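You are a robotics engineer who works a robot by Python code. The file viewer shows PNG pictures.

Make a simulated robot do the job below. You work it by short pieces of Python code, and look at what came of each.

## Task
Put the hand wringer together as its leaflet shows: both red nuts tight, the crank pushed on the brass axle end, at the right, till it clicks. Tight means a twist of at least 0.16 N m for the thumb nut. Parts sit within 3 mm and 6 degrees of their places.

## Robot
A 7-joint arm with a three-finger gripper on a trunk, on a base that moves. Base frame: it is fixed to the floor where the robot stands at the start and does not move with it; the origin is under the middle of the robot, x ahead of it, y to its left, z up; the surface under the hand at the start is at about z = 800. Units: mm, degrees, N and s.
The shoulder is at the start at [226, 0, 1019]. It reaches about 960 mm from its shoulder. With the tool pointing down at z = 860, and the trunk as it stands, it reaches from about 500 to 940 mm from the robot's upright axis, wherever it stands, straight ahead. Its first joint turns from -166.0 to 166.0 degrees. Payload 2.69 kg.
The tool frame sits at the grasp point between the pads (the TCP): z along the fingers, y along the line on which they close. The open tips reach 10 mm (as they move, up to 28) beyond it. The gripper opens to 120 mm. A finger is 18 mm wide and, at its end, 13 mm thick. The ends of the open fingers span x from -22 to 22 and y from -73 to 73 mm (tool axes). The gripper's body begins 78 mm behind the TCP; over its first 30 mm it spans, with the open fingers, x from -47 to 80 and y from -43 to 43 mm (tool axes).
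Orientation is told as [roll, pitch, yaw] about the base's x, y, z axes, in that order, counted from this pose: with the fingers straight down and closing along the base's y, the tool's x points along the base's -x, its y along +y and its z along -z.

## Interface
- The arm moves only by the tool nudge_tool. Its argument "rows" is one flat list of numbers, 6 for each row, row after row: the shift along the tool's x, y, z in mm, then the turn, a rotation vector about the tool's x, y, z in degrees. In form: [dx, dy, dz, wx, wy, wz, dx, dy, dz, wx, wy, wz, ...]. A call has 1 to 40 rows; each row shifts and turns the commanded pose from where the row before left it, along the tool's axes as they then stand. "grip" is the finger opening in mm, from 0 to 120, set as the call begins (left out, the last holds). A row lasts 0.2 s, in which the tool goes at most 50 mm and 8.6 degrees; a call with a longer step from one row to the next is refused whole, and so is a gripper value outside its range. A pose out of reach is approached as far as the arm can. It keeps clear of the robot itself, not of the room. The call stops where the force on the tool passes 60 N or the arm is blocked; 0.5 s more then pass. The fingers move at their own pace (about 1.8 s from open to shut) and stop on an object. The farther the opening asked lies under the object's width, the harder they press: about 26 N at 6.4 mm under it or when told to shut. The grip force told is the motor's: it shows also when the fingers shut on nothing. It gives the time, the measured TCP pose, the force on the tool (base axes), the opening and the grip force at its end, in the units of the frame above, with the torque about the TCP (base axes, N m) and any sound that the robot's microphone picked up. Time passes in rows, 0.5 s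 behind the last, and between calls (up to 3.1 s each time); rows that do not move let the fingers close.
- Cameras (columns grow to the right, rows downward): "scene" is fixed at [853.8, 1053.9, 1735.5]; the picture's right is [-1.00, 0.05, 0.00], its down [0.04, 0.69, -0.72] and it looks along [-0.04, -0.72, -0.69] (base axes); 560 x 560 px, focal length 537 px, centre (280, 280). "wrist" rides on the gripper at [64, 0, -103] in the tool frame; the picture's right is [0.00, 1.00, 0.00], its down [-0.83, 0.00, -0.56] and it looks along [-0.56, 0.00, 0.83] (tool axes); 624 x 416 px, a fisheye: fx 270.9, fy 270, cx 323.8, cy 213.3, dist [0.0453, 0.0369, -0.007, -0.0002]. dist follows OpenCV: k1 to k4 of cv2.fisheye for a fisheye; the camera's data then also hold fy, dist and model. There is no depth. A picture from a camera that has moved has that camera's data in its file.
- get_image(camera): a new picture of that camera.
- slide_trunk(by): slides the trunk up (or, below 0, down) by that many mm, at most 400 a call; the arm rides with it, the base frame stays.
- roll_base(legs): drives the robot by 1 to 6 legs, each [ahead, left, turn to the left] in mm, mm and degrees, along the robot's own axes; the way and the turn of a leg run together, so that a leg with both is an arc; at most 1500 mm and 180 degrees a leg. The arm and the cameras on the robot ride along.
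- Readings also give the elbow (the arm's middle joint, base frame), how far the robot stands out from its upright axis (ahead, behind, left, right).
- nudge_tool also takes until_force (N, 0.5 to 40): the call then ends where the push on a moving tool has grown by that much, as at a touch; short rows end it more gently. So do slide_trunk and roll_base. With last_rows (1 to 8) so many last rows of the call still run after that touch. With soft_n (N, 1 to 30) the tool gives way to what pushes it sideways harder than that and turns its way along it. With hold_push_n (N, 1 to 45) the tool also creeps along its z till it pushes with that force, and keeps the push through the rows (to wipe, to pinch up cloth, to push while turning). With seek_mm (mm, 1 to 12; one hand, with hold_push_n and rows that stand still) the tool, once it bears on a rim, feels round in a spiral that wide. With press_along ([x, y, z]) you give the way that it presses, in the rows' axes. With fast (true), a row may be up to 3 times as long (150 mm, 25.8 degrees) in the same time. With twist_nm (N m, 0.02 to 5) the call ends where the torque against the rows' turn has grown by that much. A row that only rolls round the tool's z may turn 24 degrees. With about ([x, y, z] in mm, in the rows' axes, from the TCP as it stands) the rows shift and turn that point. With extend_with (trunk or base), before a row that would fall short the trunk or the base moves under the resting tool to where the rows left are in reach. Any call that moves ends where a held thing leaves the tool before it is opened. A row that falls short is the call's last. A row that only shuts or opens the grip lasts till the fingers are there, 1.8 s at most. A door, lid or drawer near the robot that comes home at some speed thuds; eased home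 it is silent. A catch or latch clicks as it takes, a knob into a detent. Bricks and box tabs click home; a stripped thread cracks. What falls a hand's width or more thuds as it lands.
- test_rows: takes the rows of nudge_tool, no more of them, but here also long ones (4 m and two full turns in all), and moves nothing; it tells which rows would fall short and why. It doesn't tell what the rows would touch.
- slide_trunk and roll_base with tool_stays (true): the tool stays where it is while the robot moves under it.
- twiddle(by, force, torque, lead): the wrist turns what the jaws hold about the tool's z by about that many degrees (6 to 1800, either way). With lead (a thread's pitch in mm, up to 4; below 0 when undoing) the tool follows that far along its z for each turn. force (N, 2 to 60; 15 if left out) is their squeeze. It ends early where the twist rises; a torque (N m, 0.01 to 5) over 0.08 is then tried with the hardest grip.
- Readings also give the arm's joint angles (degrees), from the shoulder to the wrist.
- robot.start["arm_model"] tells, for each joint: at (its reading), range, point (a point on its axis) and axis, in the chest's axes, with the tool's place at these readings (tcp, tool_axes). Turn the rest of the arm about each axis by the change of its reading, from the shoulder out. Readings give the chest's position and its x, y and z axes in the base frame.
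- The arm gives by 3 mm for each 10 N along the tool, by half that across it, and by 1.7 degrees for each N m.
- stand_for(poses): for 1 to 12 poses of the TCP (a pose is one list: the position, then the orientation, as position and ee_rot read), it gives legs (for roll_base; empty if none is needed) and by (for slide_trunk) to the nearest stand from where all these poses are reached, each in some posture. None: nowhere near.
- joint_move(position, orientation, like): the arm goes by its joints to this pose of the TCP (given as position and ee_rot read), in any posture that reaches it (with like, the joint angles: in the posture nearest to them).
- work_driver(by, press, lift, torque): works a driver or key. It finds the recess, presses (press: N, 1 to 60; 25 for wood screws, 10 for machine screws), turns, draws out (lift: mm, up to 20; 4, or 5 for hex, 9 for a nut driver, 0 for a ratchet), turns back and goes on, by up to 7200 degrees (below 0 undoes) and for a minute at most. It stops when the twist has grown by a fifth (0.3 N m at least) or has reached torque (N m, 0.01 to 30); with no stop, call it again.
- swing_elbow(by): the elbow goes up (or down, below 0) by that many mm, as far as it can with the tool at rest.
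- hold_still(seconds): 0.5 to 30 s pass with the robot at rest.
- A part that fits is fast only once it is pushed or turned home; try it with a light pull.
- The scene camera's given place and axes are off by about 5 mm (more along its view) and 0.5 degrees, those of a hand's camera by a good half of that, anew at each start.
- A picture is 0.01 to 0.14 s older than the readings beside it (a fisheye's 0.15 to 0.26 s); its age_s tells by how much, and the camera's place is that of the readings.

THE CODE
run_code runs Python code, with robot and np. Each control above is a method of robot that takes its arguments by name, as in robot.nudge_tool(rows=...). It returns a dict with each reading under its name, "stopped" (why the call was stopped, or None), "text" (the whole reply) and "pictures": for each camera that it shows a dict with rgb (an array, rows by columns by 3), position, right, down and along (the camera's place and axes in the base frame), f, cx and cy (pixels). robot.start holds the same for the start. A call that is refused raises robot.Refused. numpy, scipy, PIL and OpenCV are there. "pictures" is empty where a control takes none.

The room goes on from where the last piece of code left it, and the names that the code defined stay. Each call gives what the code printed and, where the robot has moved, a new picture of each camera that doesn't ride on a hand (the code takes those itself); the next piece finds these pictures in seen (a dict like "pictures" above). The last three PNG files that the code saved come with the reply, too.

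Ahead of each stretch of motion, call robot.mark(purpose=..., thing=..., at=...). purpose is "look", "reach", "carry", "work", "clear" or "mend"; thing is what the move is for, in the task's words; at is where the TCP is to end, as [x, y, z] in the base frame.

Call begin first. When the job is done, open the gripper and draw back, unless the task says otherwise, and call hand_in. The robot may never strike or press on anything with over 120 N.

Request:
begin()

```text
The code runs in /workdir/runs/start0.
t: 0.0
position: [568.9, -81.9, 1172.8]
ee_rot: [0.0, 0.0, 0.0]
force: [0.2, 0.4, 1.1]
wrist_torque: [0.01, -0.04, 0.02]
finger_gap: 120.0
finger_force: 0.1
joint angles: [-50.4, 123.5, 52.9, 98.2, 47.1, 114.9, 110.8]
elbow: [431.1, 204.4, 1234.4]
trunk travel left (down, up): [-596.0, 17.0]
robot x, y, heading: [-0.9, -0.1, 0.2]
stands out: [615.0, 306.0, 306.0, 306.0]
chest position: [125.9, 0.3, 1019.6]
chest axes: [[1.0, 0.0, 0.0], [0.0, 1.0, 0.0], [0.0, 0.0, 1.0]]
at 0 s; pictures: scene
```

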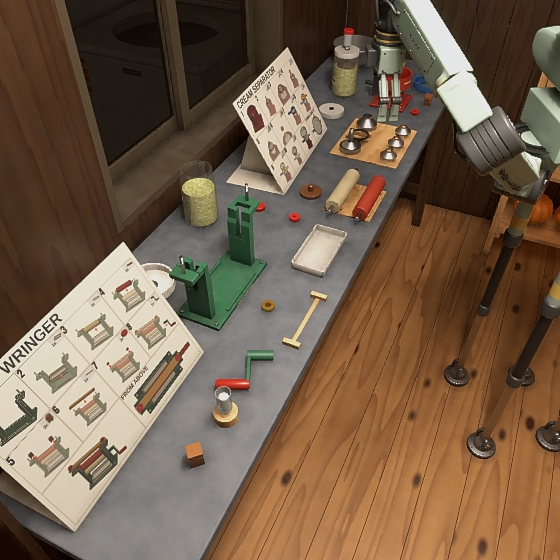

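```python
from PIL import Image
import cv2, json
print(robot.start.keys())
for k,v in robot.start.items():
    if k not in ('pictures','text'): print(k, v)
s=robot.get_image(camera='scene'); w=robot.get_image(camera='wrist')
print(s.keys()); print(s['text']); print(w['text'])
S=s['pictures']['scene']; W=w['pictures']['wrist']
for P in (S,W): print({k:v for k,v in P.items() if k!='rgb'})
Image.fromarray(S['rgb']).resize((1680,1680),Image.LANCZOS).save('s.png')
Image.fromarray(W['rgb']).resize((1248,832),Image.LANCZOS).save('w.png')
Image.fromarray(S['rgb'][230:540,0:220]).resize((220*5,310*5),Image.LANCZOS).save('l.png')
```

```text
dict_keys(['stopped', 'text', 't', 'position', 'ee_rot', 'force', 'wrist_torque', 'finger_gap', 'finger_force', 'joint angles', 'elbow', 'trunk travel left (down, up)', 'robot x, y, heading', 'stands out', 'chest position', 'chest axes', 'pictures', 'arm_model'])
stopped None
t 0.0
position [568.9, -81.9, 1172.8]
ee_rot [0.0, 0.0, 0.0]
force [0.2, 0.4, 1.1]
wrist_torque [0.01, -0.04, 0.02]
finger_gap 120.0
finger_force 0.1
joint angles [-50.4, 123.5, 52.9, 98.2, 47.1, 114.9, 110.8]
elbow [431.1, 204.4, 1234.4]
trunk travel left (down, up) [-596.0, 17.0]
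robot x, y, heading [-0.9, -0.1, 0.2]
stands out [615.0, 306.0, 306.0, 306.0]
chest position [125.9, 0.3, 1019.6]
chest axes [[1.0, 0.0, 0.0], [0.0, 1.0, 0.0], [0.0, 0.0, 1.0]]
arm_model {'at': [-50.41, 123.46, 52.85, 98.16, 47.13, 114.86, 110.82], 'range': [[-164.0, 164.0], [-66.0, 124.0], [-147.0, 147.0], [2.0, 147.0], [-164.0, 164.0], [-115.0, 115.0], [-172.0, 172.0]], 'point': [[100.0, 0.0, 100.0], [100.0, 0.0, 0.0], [157.4, 69.4, 59.5], [305.6, 204.5, 216.2], [363.3, 125.4, 286.5], [442.3, -82.2, 389.4], [442.3, -82.2, 319.4]], 'axis': [[0.0, 0.0, -1.0], [0.7706, -0.6373, 0.0], [0.5317, 0.6429, 0.5513], [0.7454, -0.0463, -0.665], [0.3224, -0.8481, 0.4204], [0.9347, 0.3554, 0.0], [0.0, -0.0001, -1.0]], 'slides': [False, False, False, False, False, False, False], 'tcp': [442.3, -82.2, 154.0], 'tool_axes': [[-1.0, 0.0, 0.0], [0.0, 1.0, -0.0001], [0.0, -0.0001, -1.0]]}
dict_keys(['stopped', 'text', 'taken', 'pictures'])
taken
taken
{'position': array([ 853.8, 1053.9, 1735.5]), 'right': array([-0.9987,  0.0508,  0.    ]), 'down': array([ 0.0352,  0.6912, -0.7218]), 'along': array([-0.0367, -0.7209, -0.6921]), 'f': 537.1, 'cx': 280.0, 'cy': 280.0, 'age_s': 0.041}
{'position': array([ 504.6,  -83.4, 1277.8]), 'right': array([-0.0037,  1.    , -0.0021]), 'down': array([0.8325, 0.0042, 0.5539]), 'along': array([ 5.539e-01,  3.000e-04, -8.325e-01]), 'f': 270.9, 'cx': 323.8, 'cy': 213.3, 'fy': 270.0, 'dist': array([ 0.0453,  0.0369, -0.007 , -0.0002]), 'model': 'fisheye', 'age_s': 0.222}
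at 0 s; pictures: s.png, w.png, l.png
```

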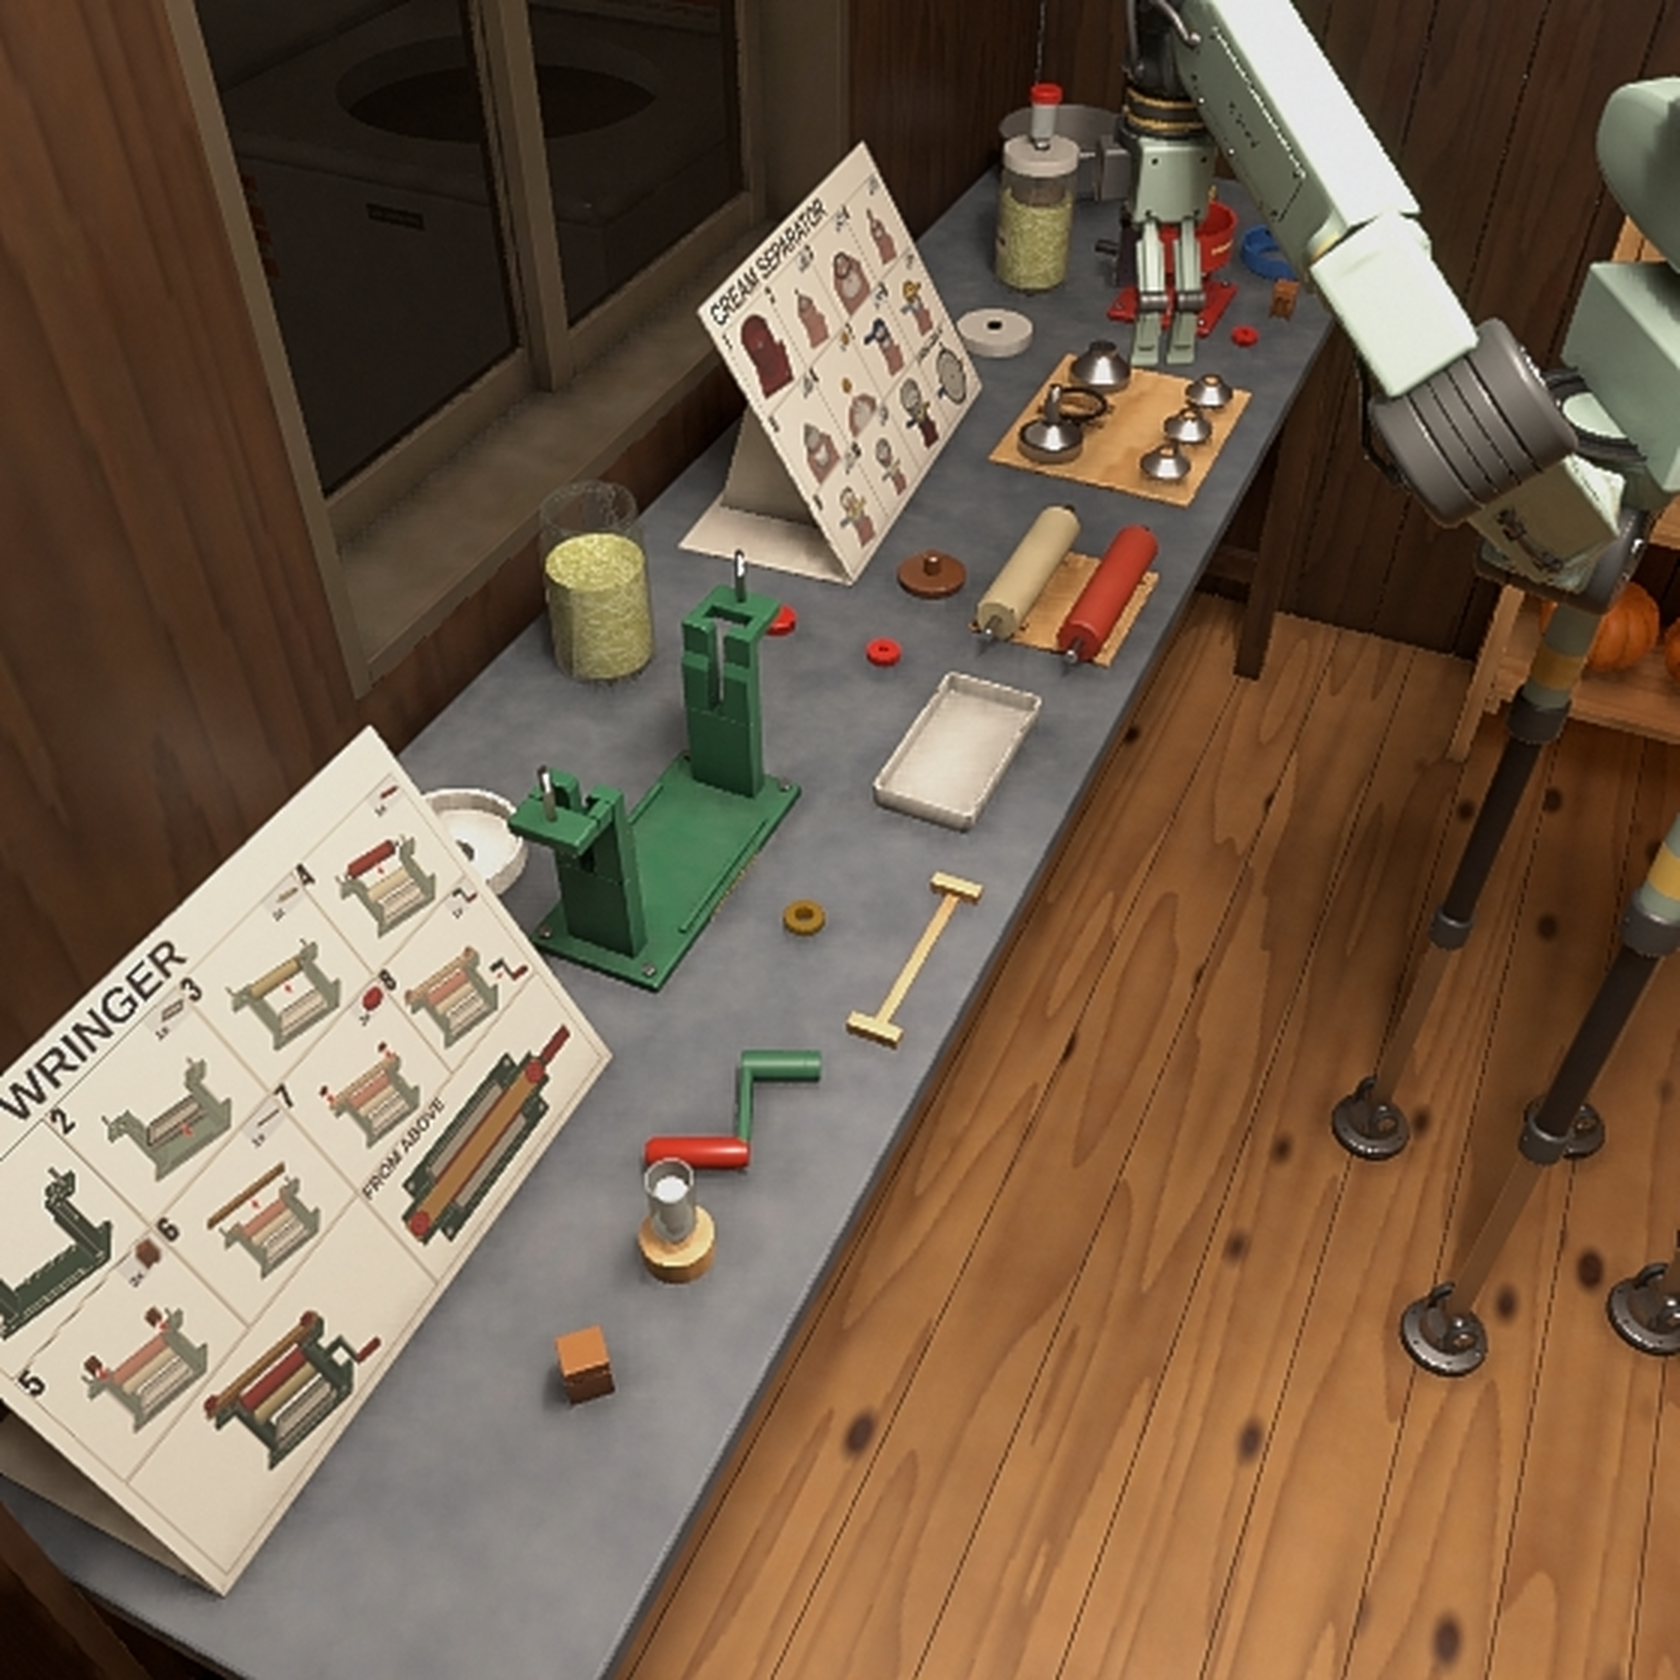

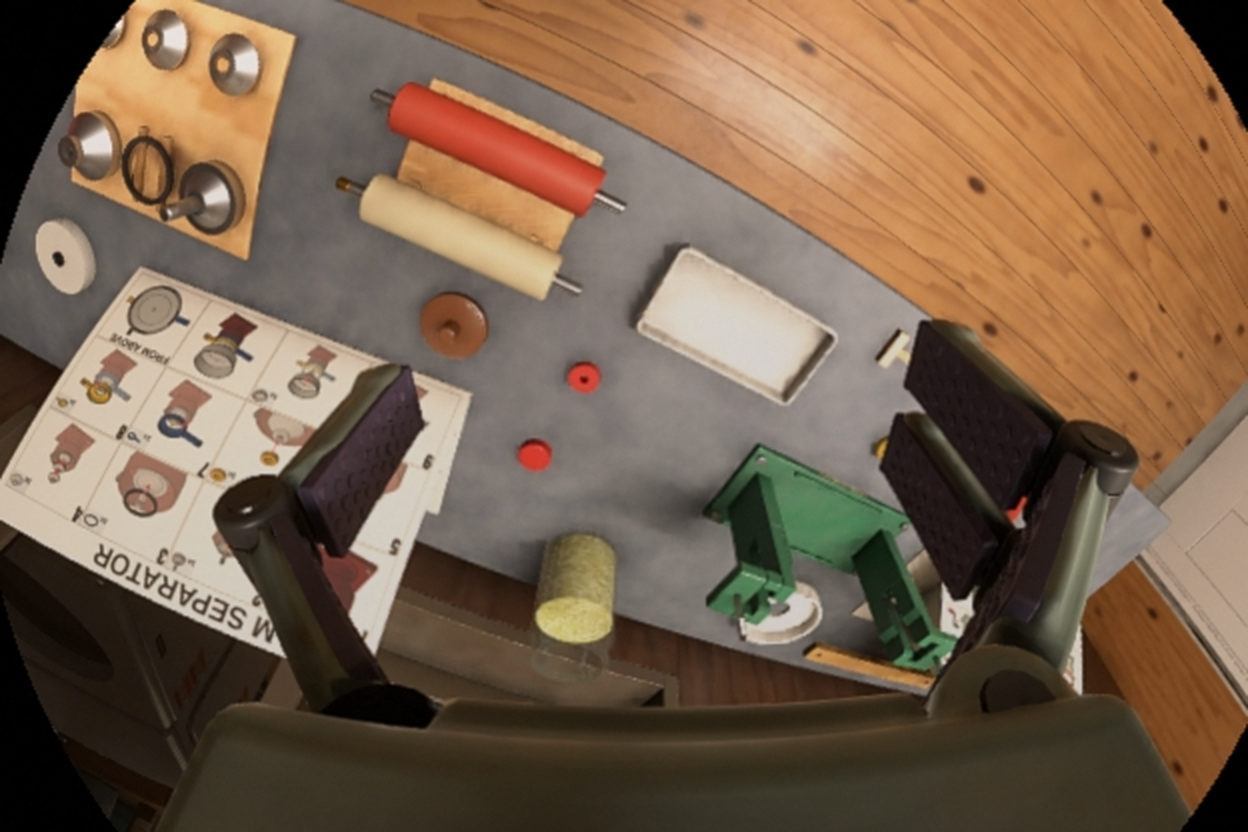

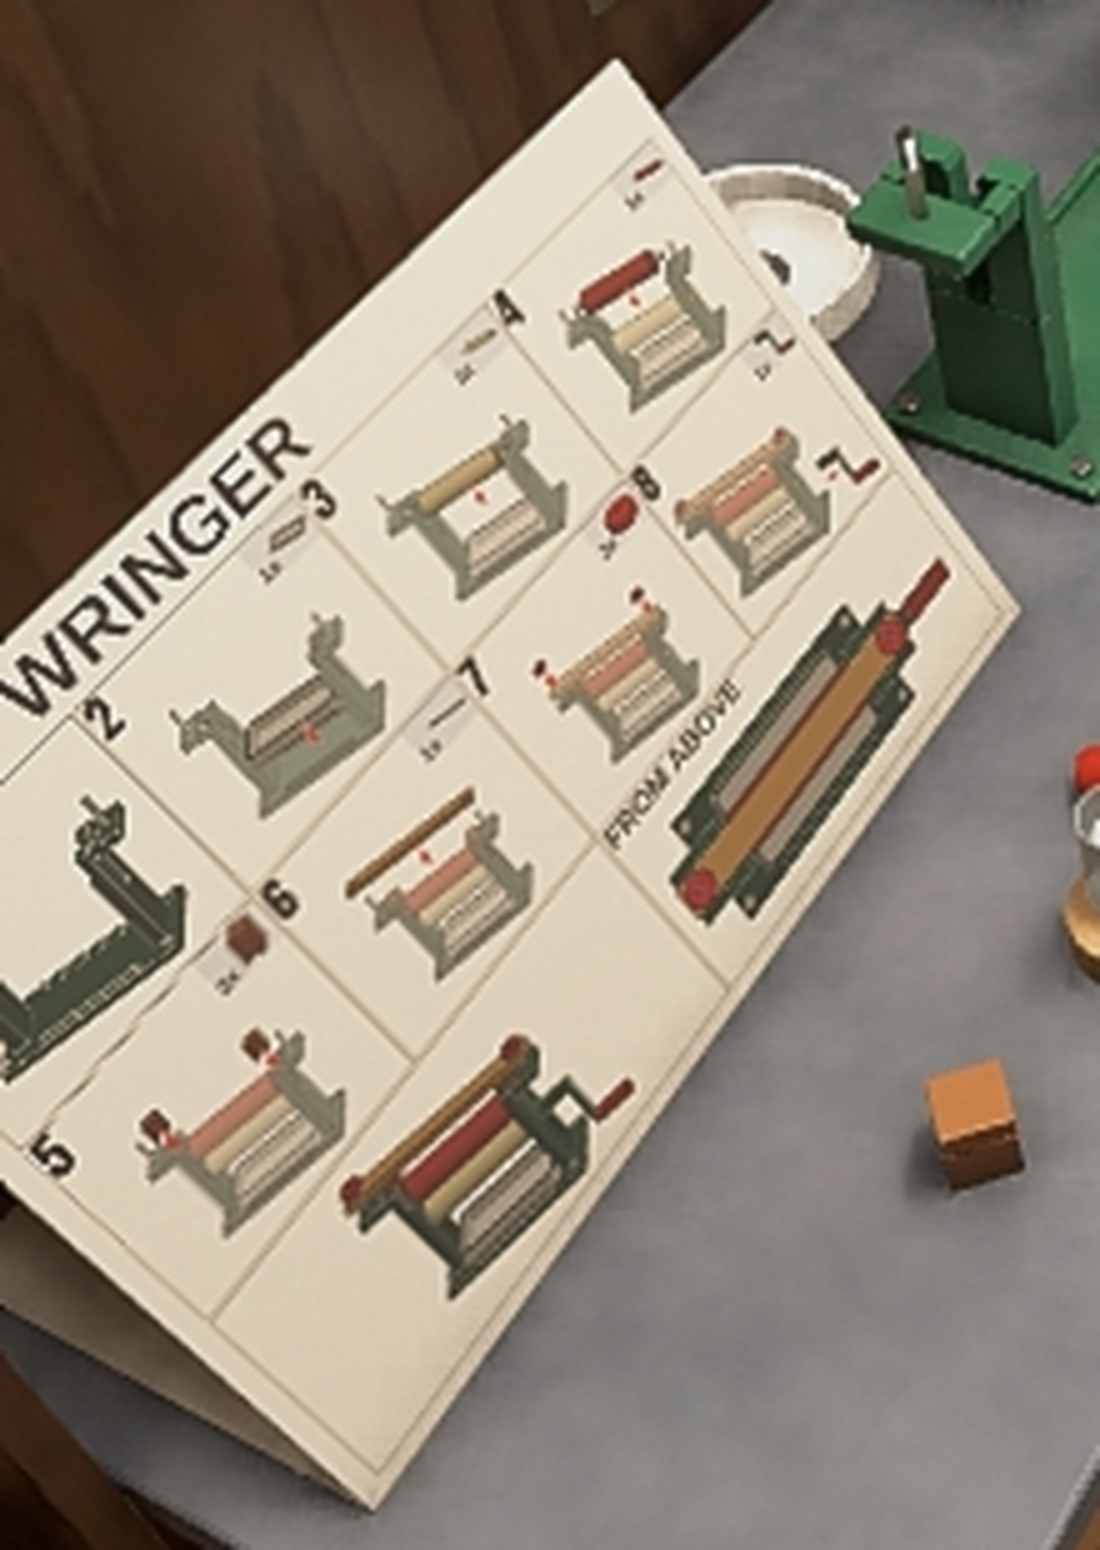

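```python
from scipy.spatial.transform import Rotation as Rot
from PIL import ImageDraw
def proj(P,X):
    X=np.asarray(X,float); d=X-P['position']
    x=d@P['right']; y=d@P['down']; z=d@P['along']
    if P.get('model')=='fisheye':
        r=np.hypot(x,y); th=np.arctan2(r,z); k=P['dist']
        td=th*(1+k[0]*th**2+k[1]*th**4+k[2]*th**6+k[3]*th**8)
        s=td/np.maximum(r,1e-9)
        return np.stack([P['cx']+P['f']*x*s,P['cy']+P['fy']*y*s],-1)
    return np.stack([P['cx']+P['f']*x/z,P['cy']+P['f']*y/z],-1)
def ray(P,u,v):
    if P.get('model')=='fisheye':
        a=(u-P['cx'])/P['f']; b=(v-P['cy'])/P['fy']; td=np.hypot(a,b); th=td; k=P['dist']
        for i in range(30):
            f=th*(1+k[0]*th**2+k[1]*th**4+k[2]*th**6+k[3]*th**8)-td
            th-=f/(1+3*k[0]*th**2+5*k[1]*th**4+7*k[2]*th**6+9*k[3]*th**8)
        s=np.sin(th)/max(td,1e-9); d=a*s*P['right']+b*s*P['down']+np.cos(th)*P['along']
    else:
        d=(u-P['cx'])/P['f']*P['right']+(v-P['cy'])/P['f']*P['down']+P['along']
    return d/np.linalg.norm(d)
def onz(P,u,v,z):
    d=ray(P,u,v); return P['position']+d*(z-P['position'][2])/d[2]
def tri(obs):
    A=np.zeros((3,3)); b=np.zeros(3)
    for P,u,v in obs:
        d=ray(P,u,v); M=np.eye(3)-np.outer(d,d); A+=M; b+=M@P['position']
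    X=np.linalg.solve(A,b)
    return X,[np.round(proj(P,X)-[u,v],1) for P,u,v in obs]
def plane(P,o,ex,ey,w,h,res):
    # picture of a plane: o top-left, ex to the right, ey downward
    i,j=np.meshgrid(np.arange(int(w/res))*res,np.arange(int(h/res))*res)
    X=np.asarray(o,float)+i[...,None]*np.asarray(ex,float)+j[...,None]*np.asarray(ey,float)
    uv=proj(P,X).astype(np.float32)
    return cv2.remap(P['rgb'],uv[...,0]-0.5*HP,uv[...,1]-0.5*HP,cv2.INTER_CUBIC)
HP=0
def top(P,x0,x1,y0,y1,z,res=1,grid=100):
    im=Image.fromarray(plane(P,[x1,y1,z],[0,-1,0],[-1,0,0],y1-y0,x1-x0,res)); d=ImageDraw.Draw(im)
    if grid:
        for x in np.arange(np.ceil(x0/grid)*grid,x1,grid):
            d.line([(0,(x1-x)/res),(im.size[0],(x1-x)/res)],fill=(0,255,255),width=1); d.text((2,(x1-x)/res),str(int(x)),fill=(255,255,0))
        for y in np.arange(np.ceil(y0/grid)*grid,y1,grid):
            d.line([((y1-y)/res,0),((y1-y)/res,im.size[1])],fill=(0,255,255),width=1); d.text(((y1-y)/res+2,2),str(int(y)),fill=(255,255,0))
    return im
def crop(P,u0,v0,u1,v1,k):
    return Image.fromarray(P['rgb'][v0:v1,u0:u1]).resize(((u1-u0)*k,(v1-v0)*k),Image.BICUBIC)
S0,W0=S,W
top(S,100,1400,-1100,1000,800,1.2).save('a.png')
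top(W,100,1400,-1100,1000,800,1.2).save('b.png')
crop(S,310,20,460,180,9).save('c.png')
print(tri([(S,883/3,652/3),(W,584/2,378/2)]))
print(tri([(S,780/3,620/3),(W,534/2,454/2)]))
print(tri([(S,932/3,558/3),(W,449/2,333/2)]))
print(tri([(S,786/3,786/3),(W,762/2,460/2)]))
print(tri([(S,740/3,553/3),(W,738/2,612/2)]))
```

```text
(array([ 751.91017682, -144.68735256,  824.12869801]), [array([0.3, 0.2]), array([-0.2,  0.5])])
(array([ 846.33996142, -204.90692133,  820.02644934]), [array([0.3, 0.3]), array([-0.3,  0.5])])
(array([ 694.78798155, -263.88793612,  844.73076069]), [array([0.7, 0.6]), array([-0.6,  1.3])])
(array([847.66701079,  38.15766747, 825.66004711]), [array([0.1, 0. ]), array([-0. ,  0.1])])
(array([ 871.75506318,  -13.29878205, 1015.6840237 ]), [array([2.7, 3.5]), array([-2.7,  5.7])])
at 0 s; pictures: a.png, b.png, c.png
```

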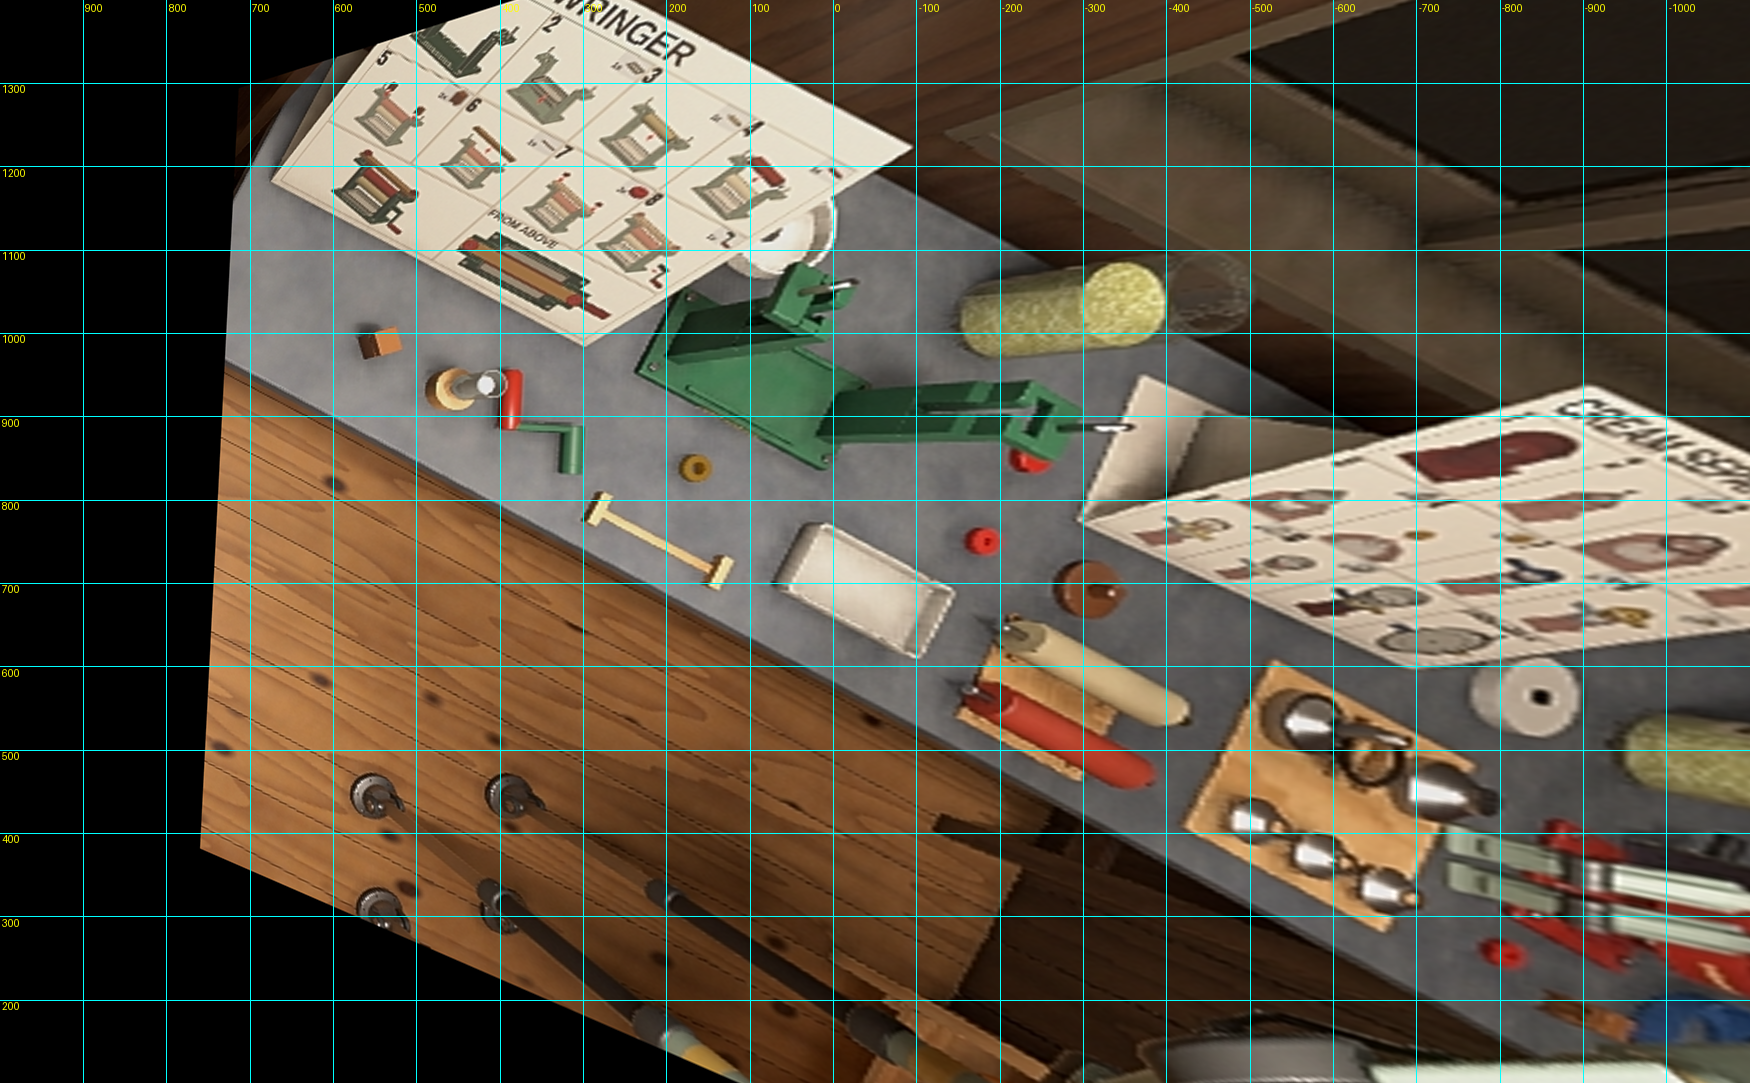

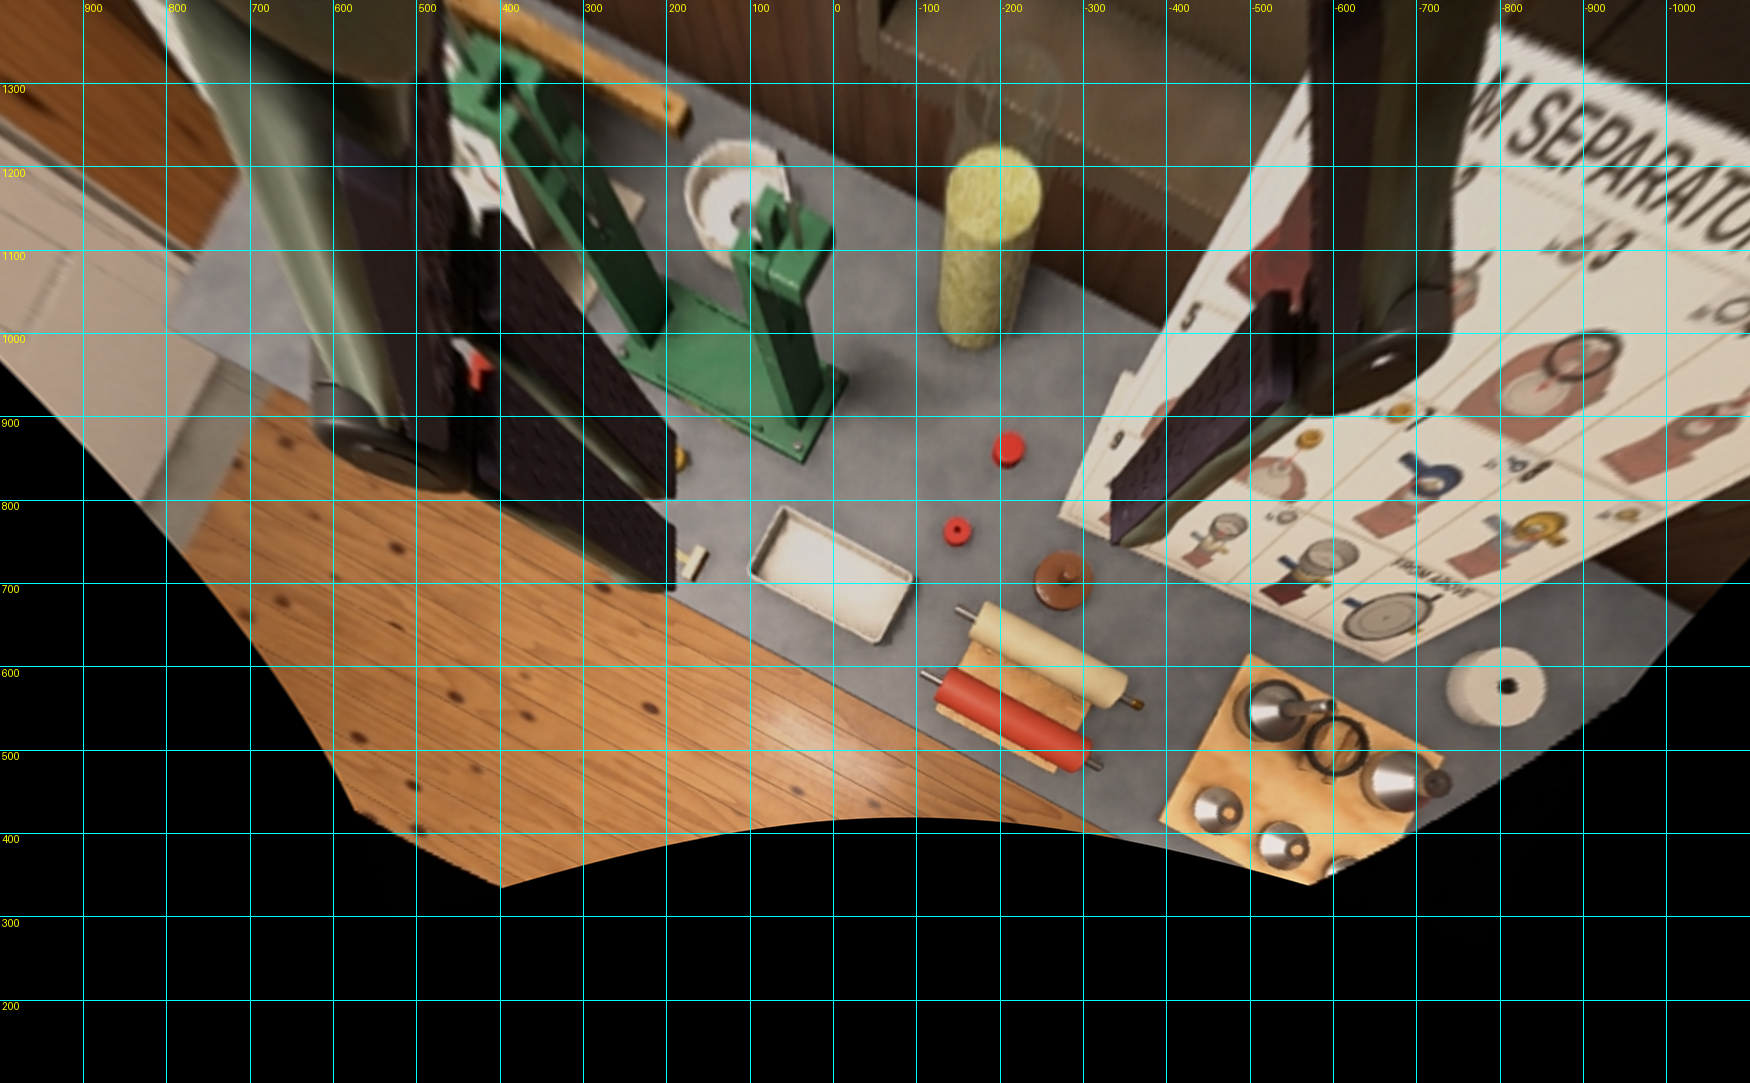

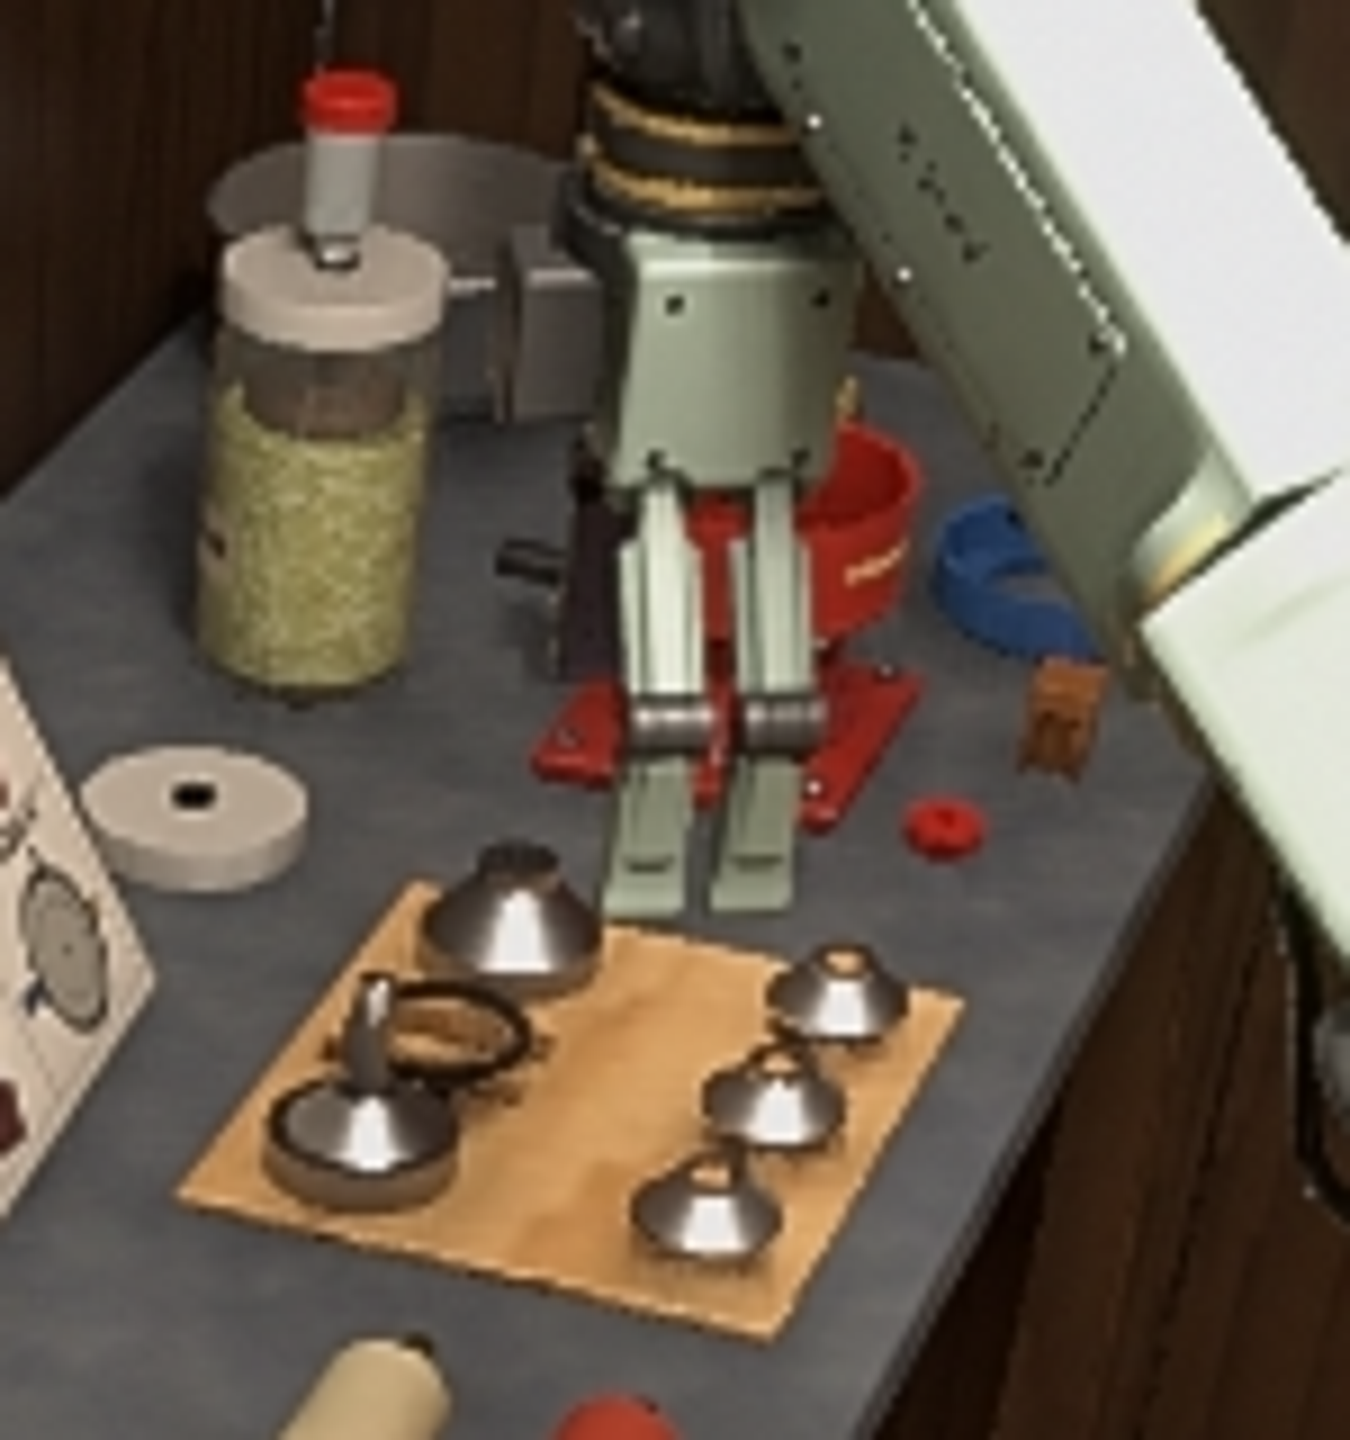

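```python
ZB=813
e1=onz(S,612/3,1680/3-1,ZB); e2=onz(S,1330/3,325/3,ZB); print(e1,e2,np.degrees(np.arctan2((e1-e2)[0],(e1-e2)[1])))
BL=onz(S,222/3,1595/3,ZB); BR=onz(S,612/3,1055/3,ZB)
ex=(BR-BL)/np.linalg.norm(BR-BL); d=ray(S,370/3,727/3); t=((BR-S['position'])@ex)/(d@ex); TR=S['position']+t*d
print(BL,BR,TR,np.linalg.norm(BR-BL),np.linalg.norm(TR-BR),np.degrees(np.arctan2(-ex[0],-ex[1])))
ey=(BR-TR)/np.linalg.norm(BR-TR)
Image.fromarray(plane(S,TR+BL-BR,ex,ey,np.linalg.norm(BR-BL),np.linalg.norm(TR-BR),0.25)).save('a.png')
crop(S,160,170,290,340,9).save('b.png')
crop(W,340,210,490,360,9).save('c.png')
```

```text
[960.05310366 734.85079264 813.        ] [ 150.71358536 -798.24061919  813.        ] 27.830174240801085
[1178.66931297  680.97210445  813.        ] [981.70491854 309.89721757 813.        ] [1115.92762773  238.65258322 1068.61542267] 420.1089672278092 297.3731290694677 27.95910290587184
at 0 s; pictures: a.png, b.png, c.png
```

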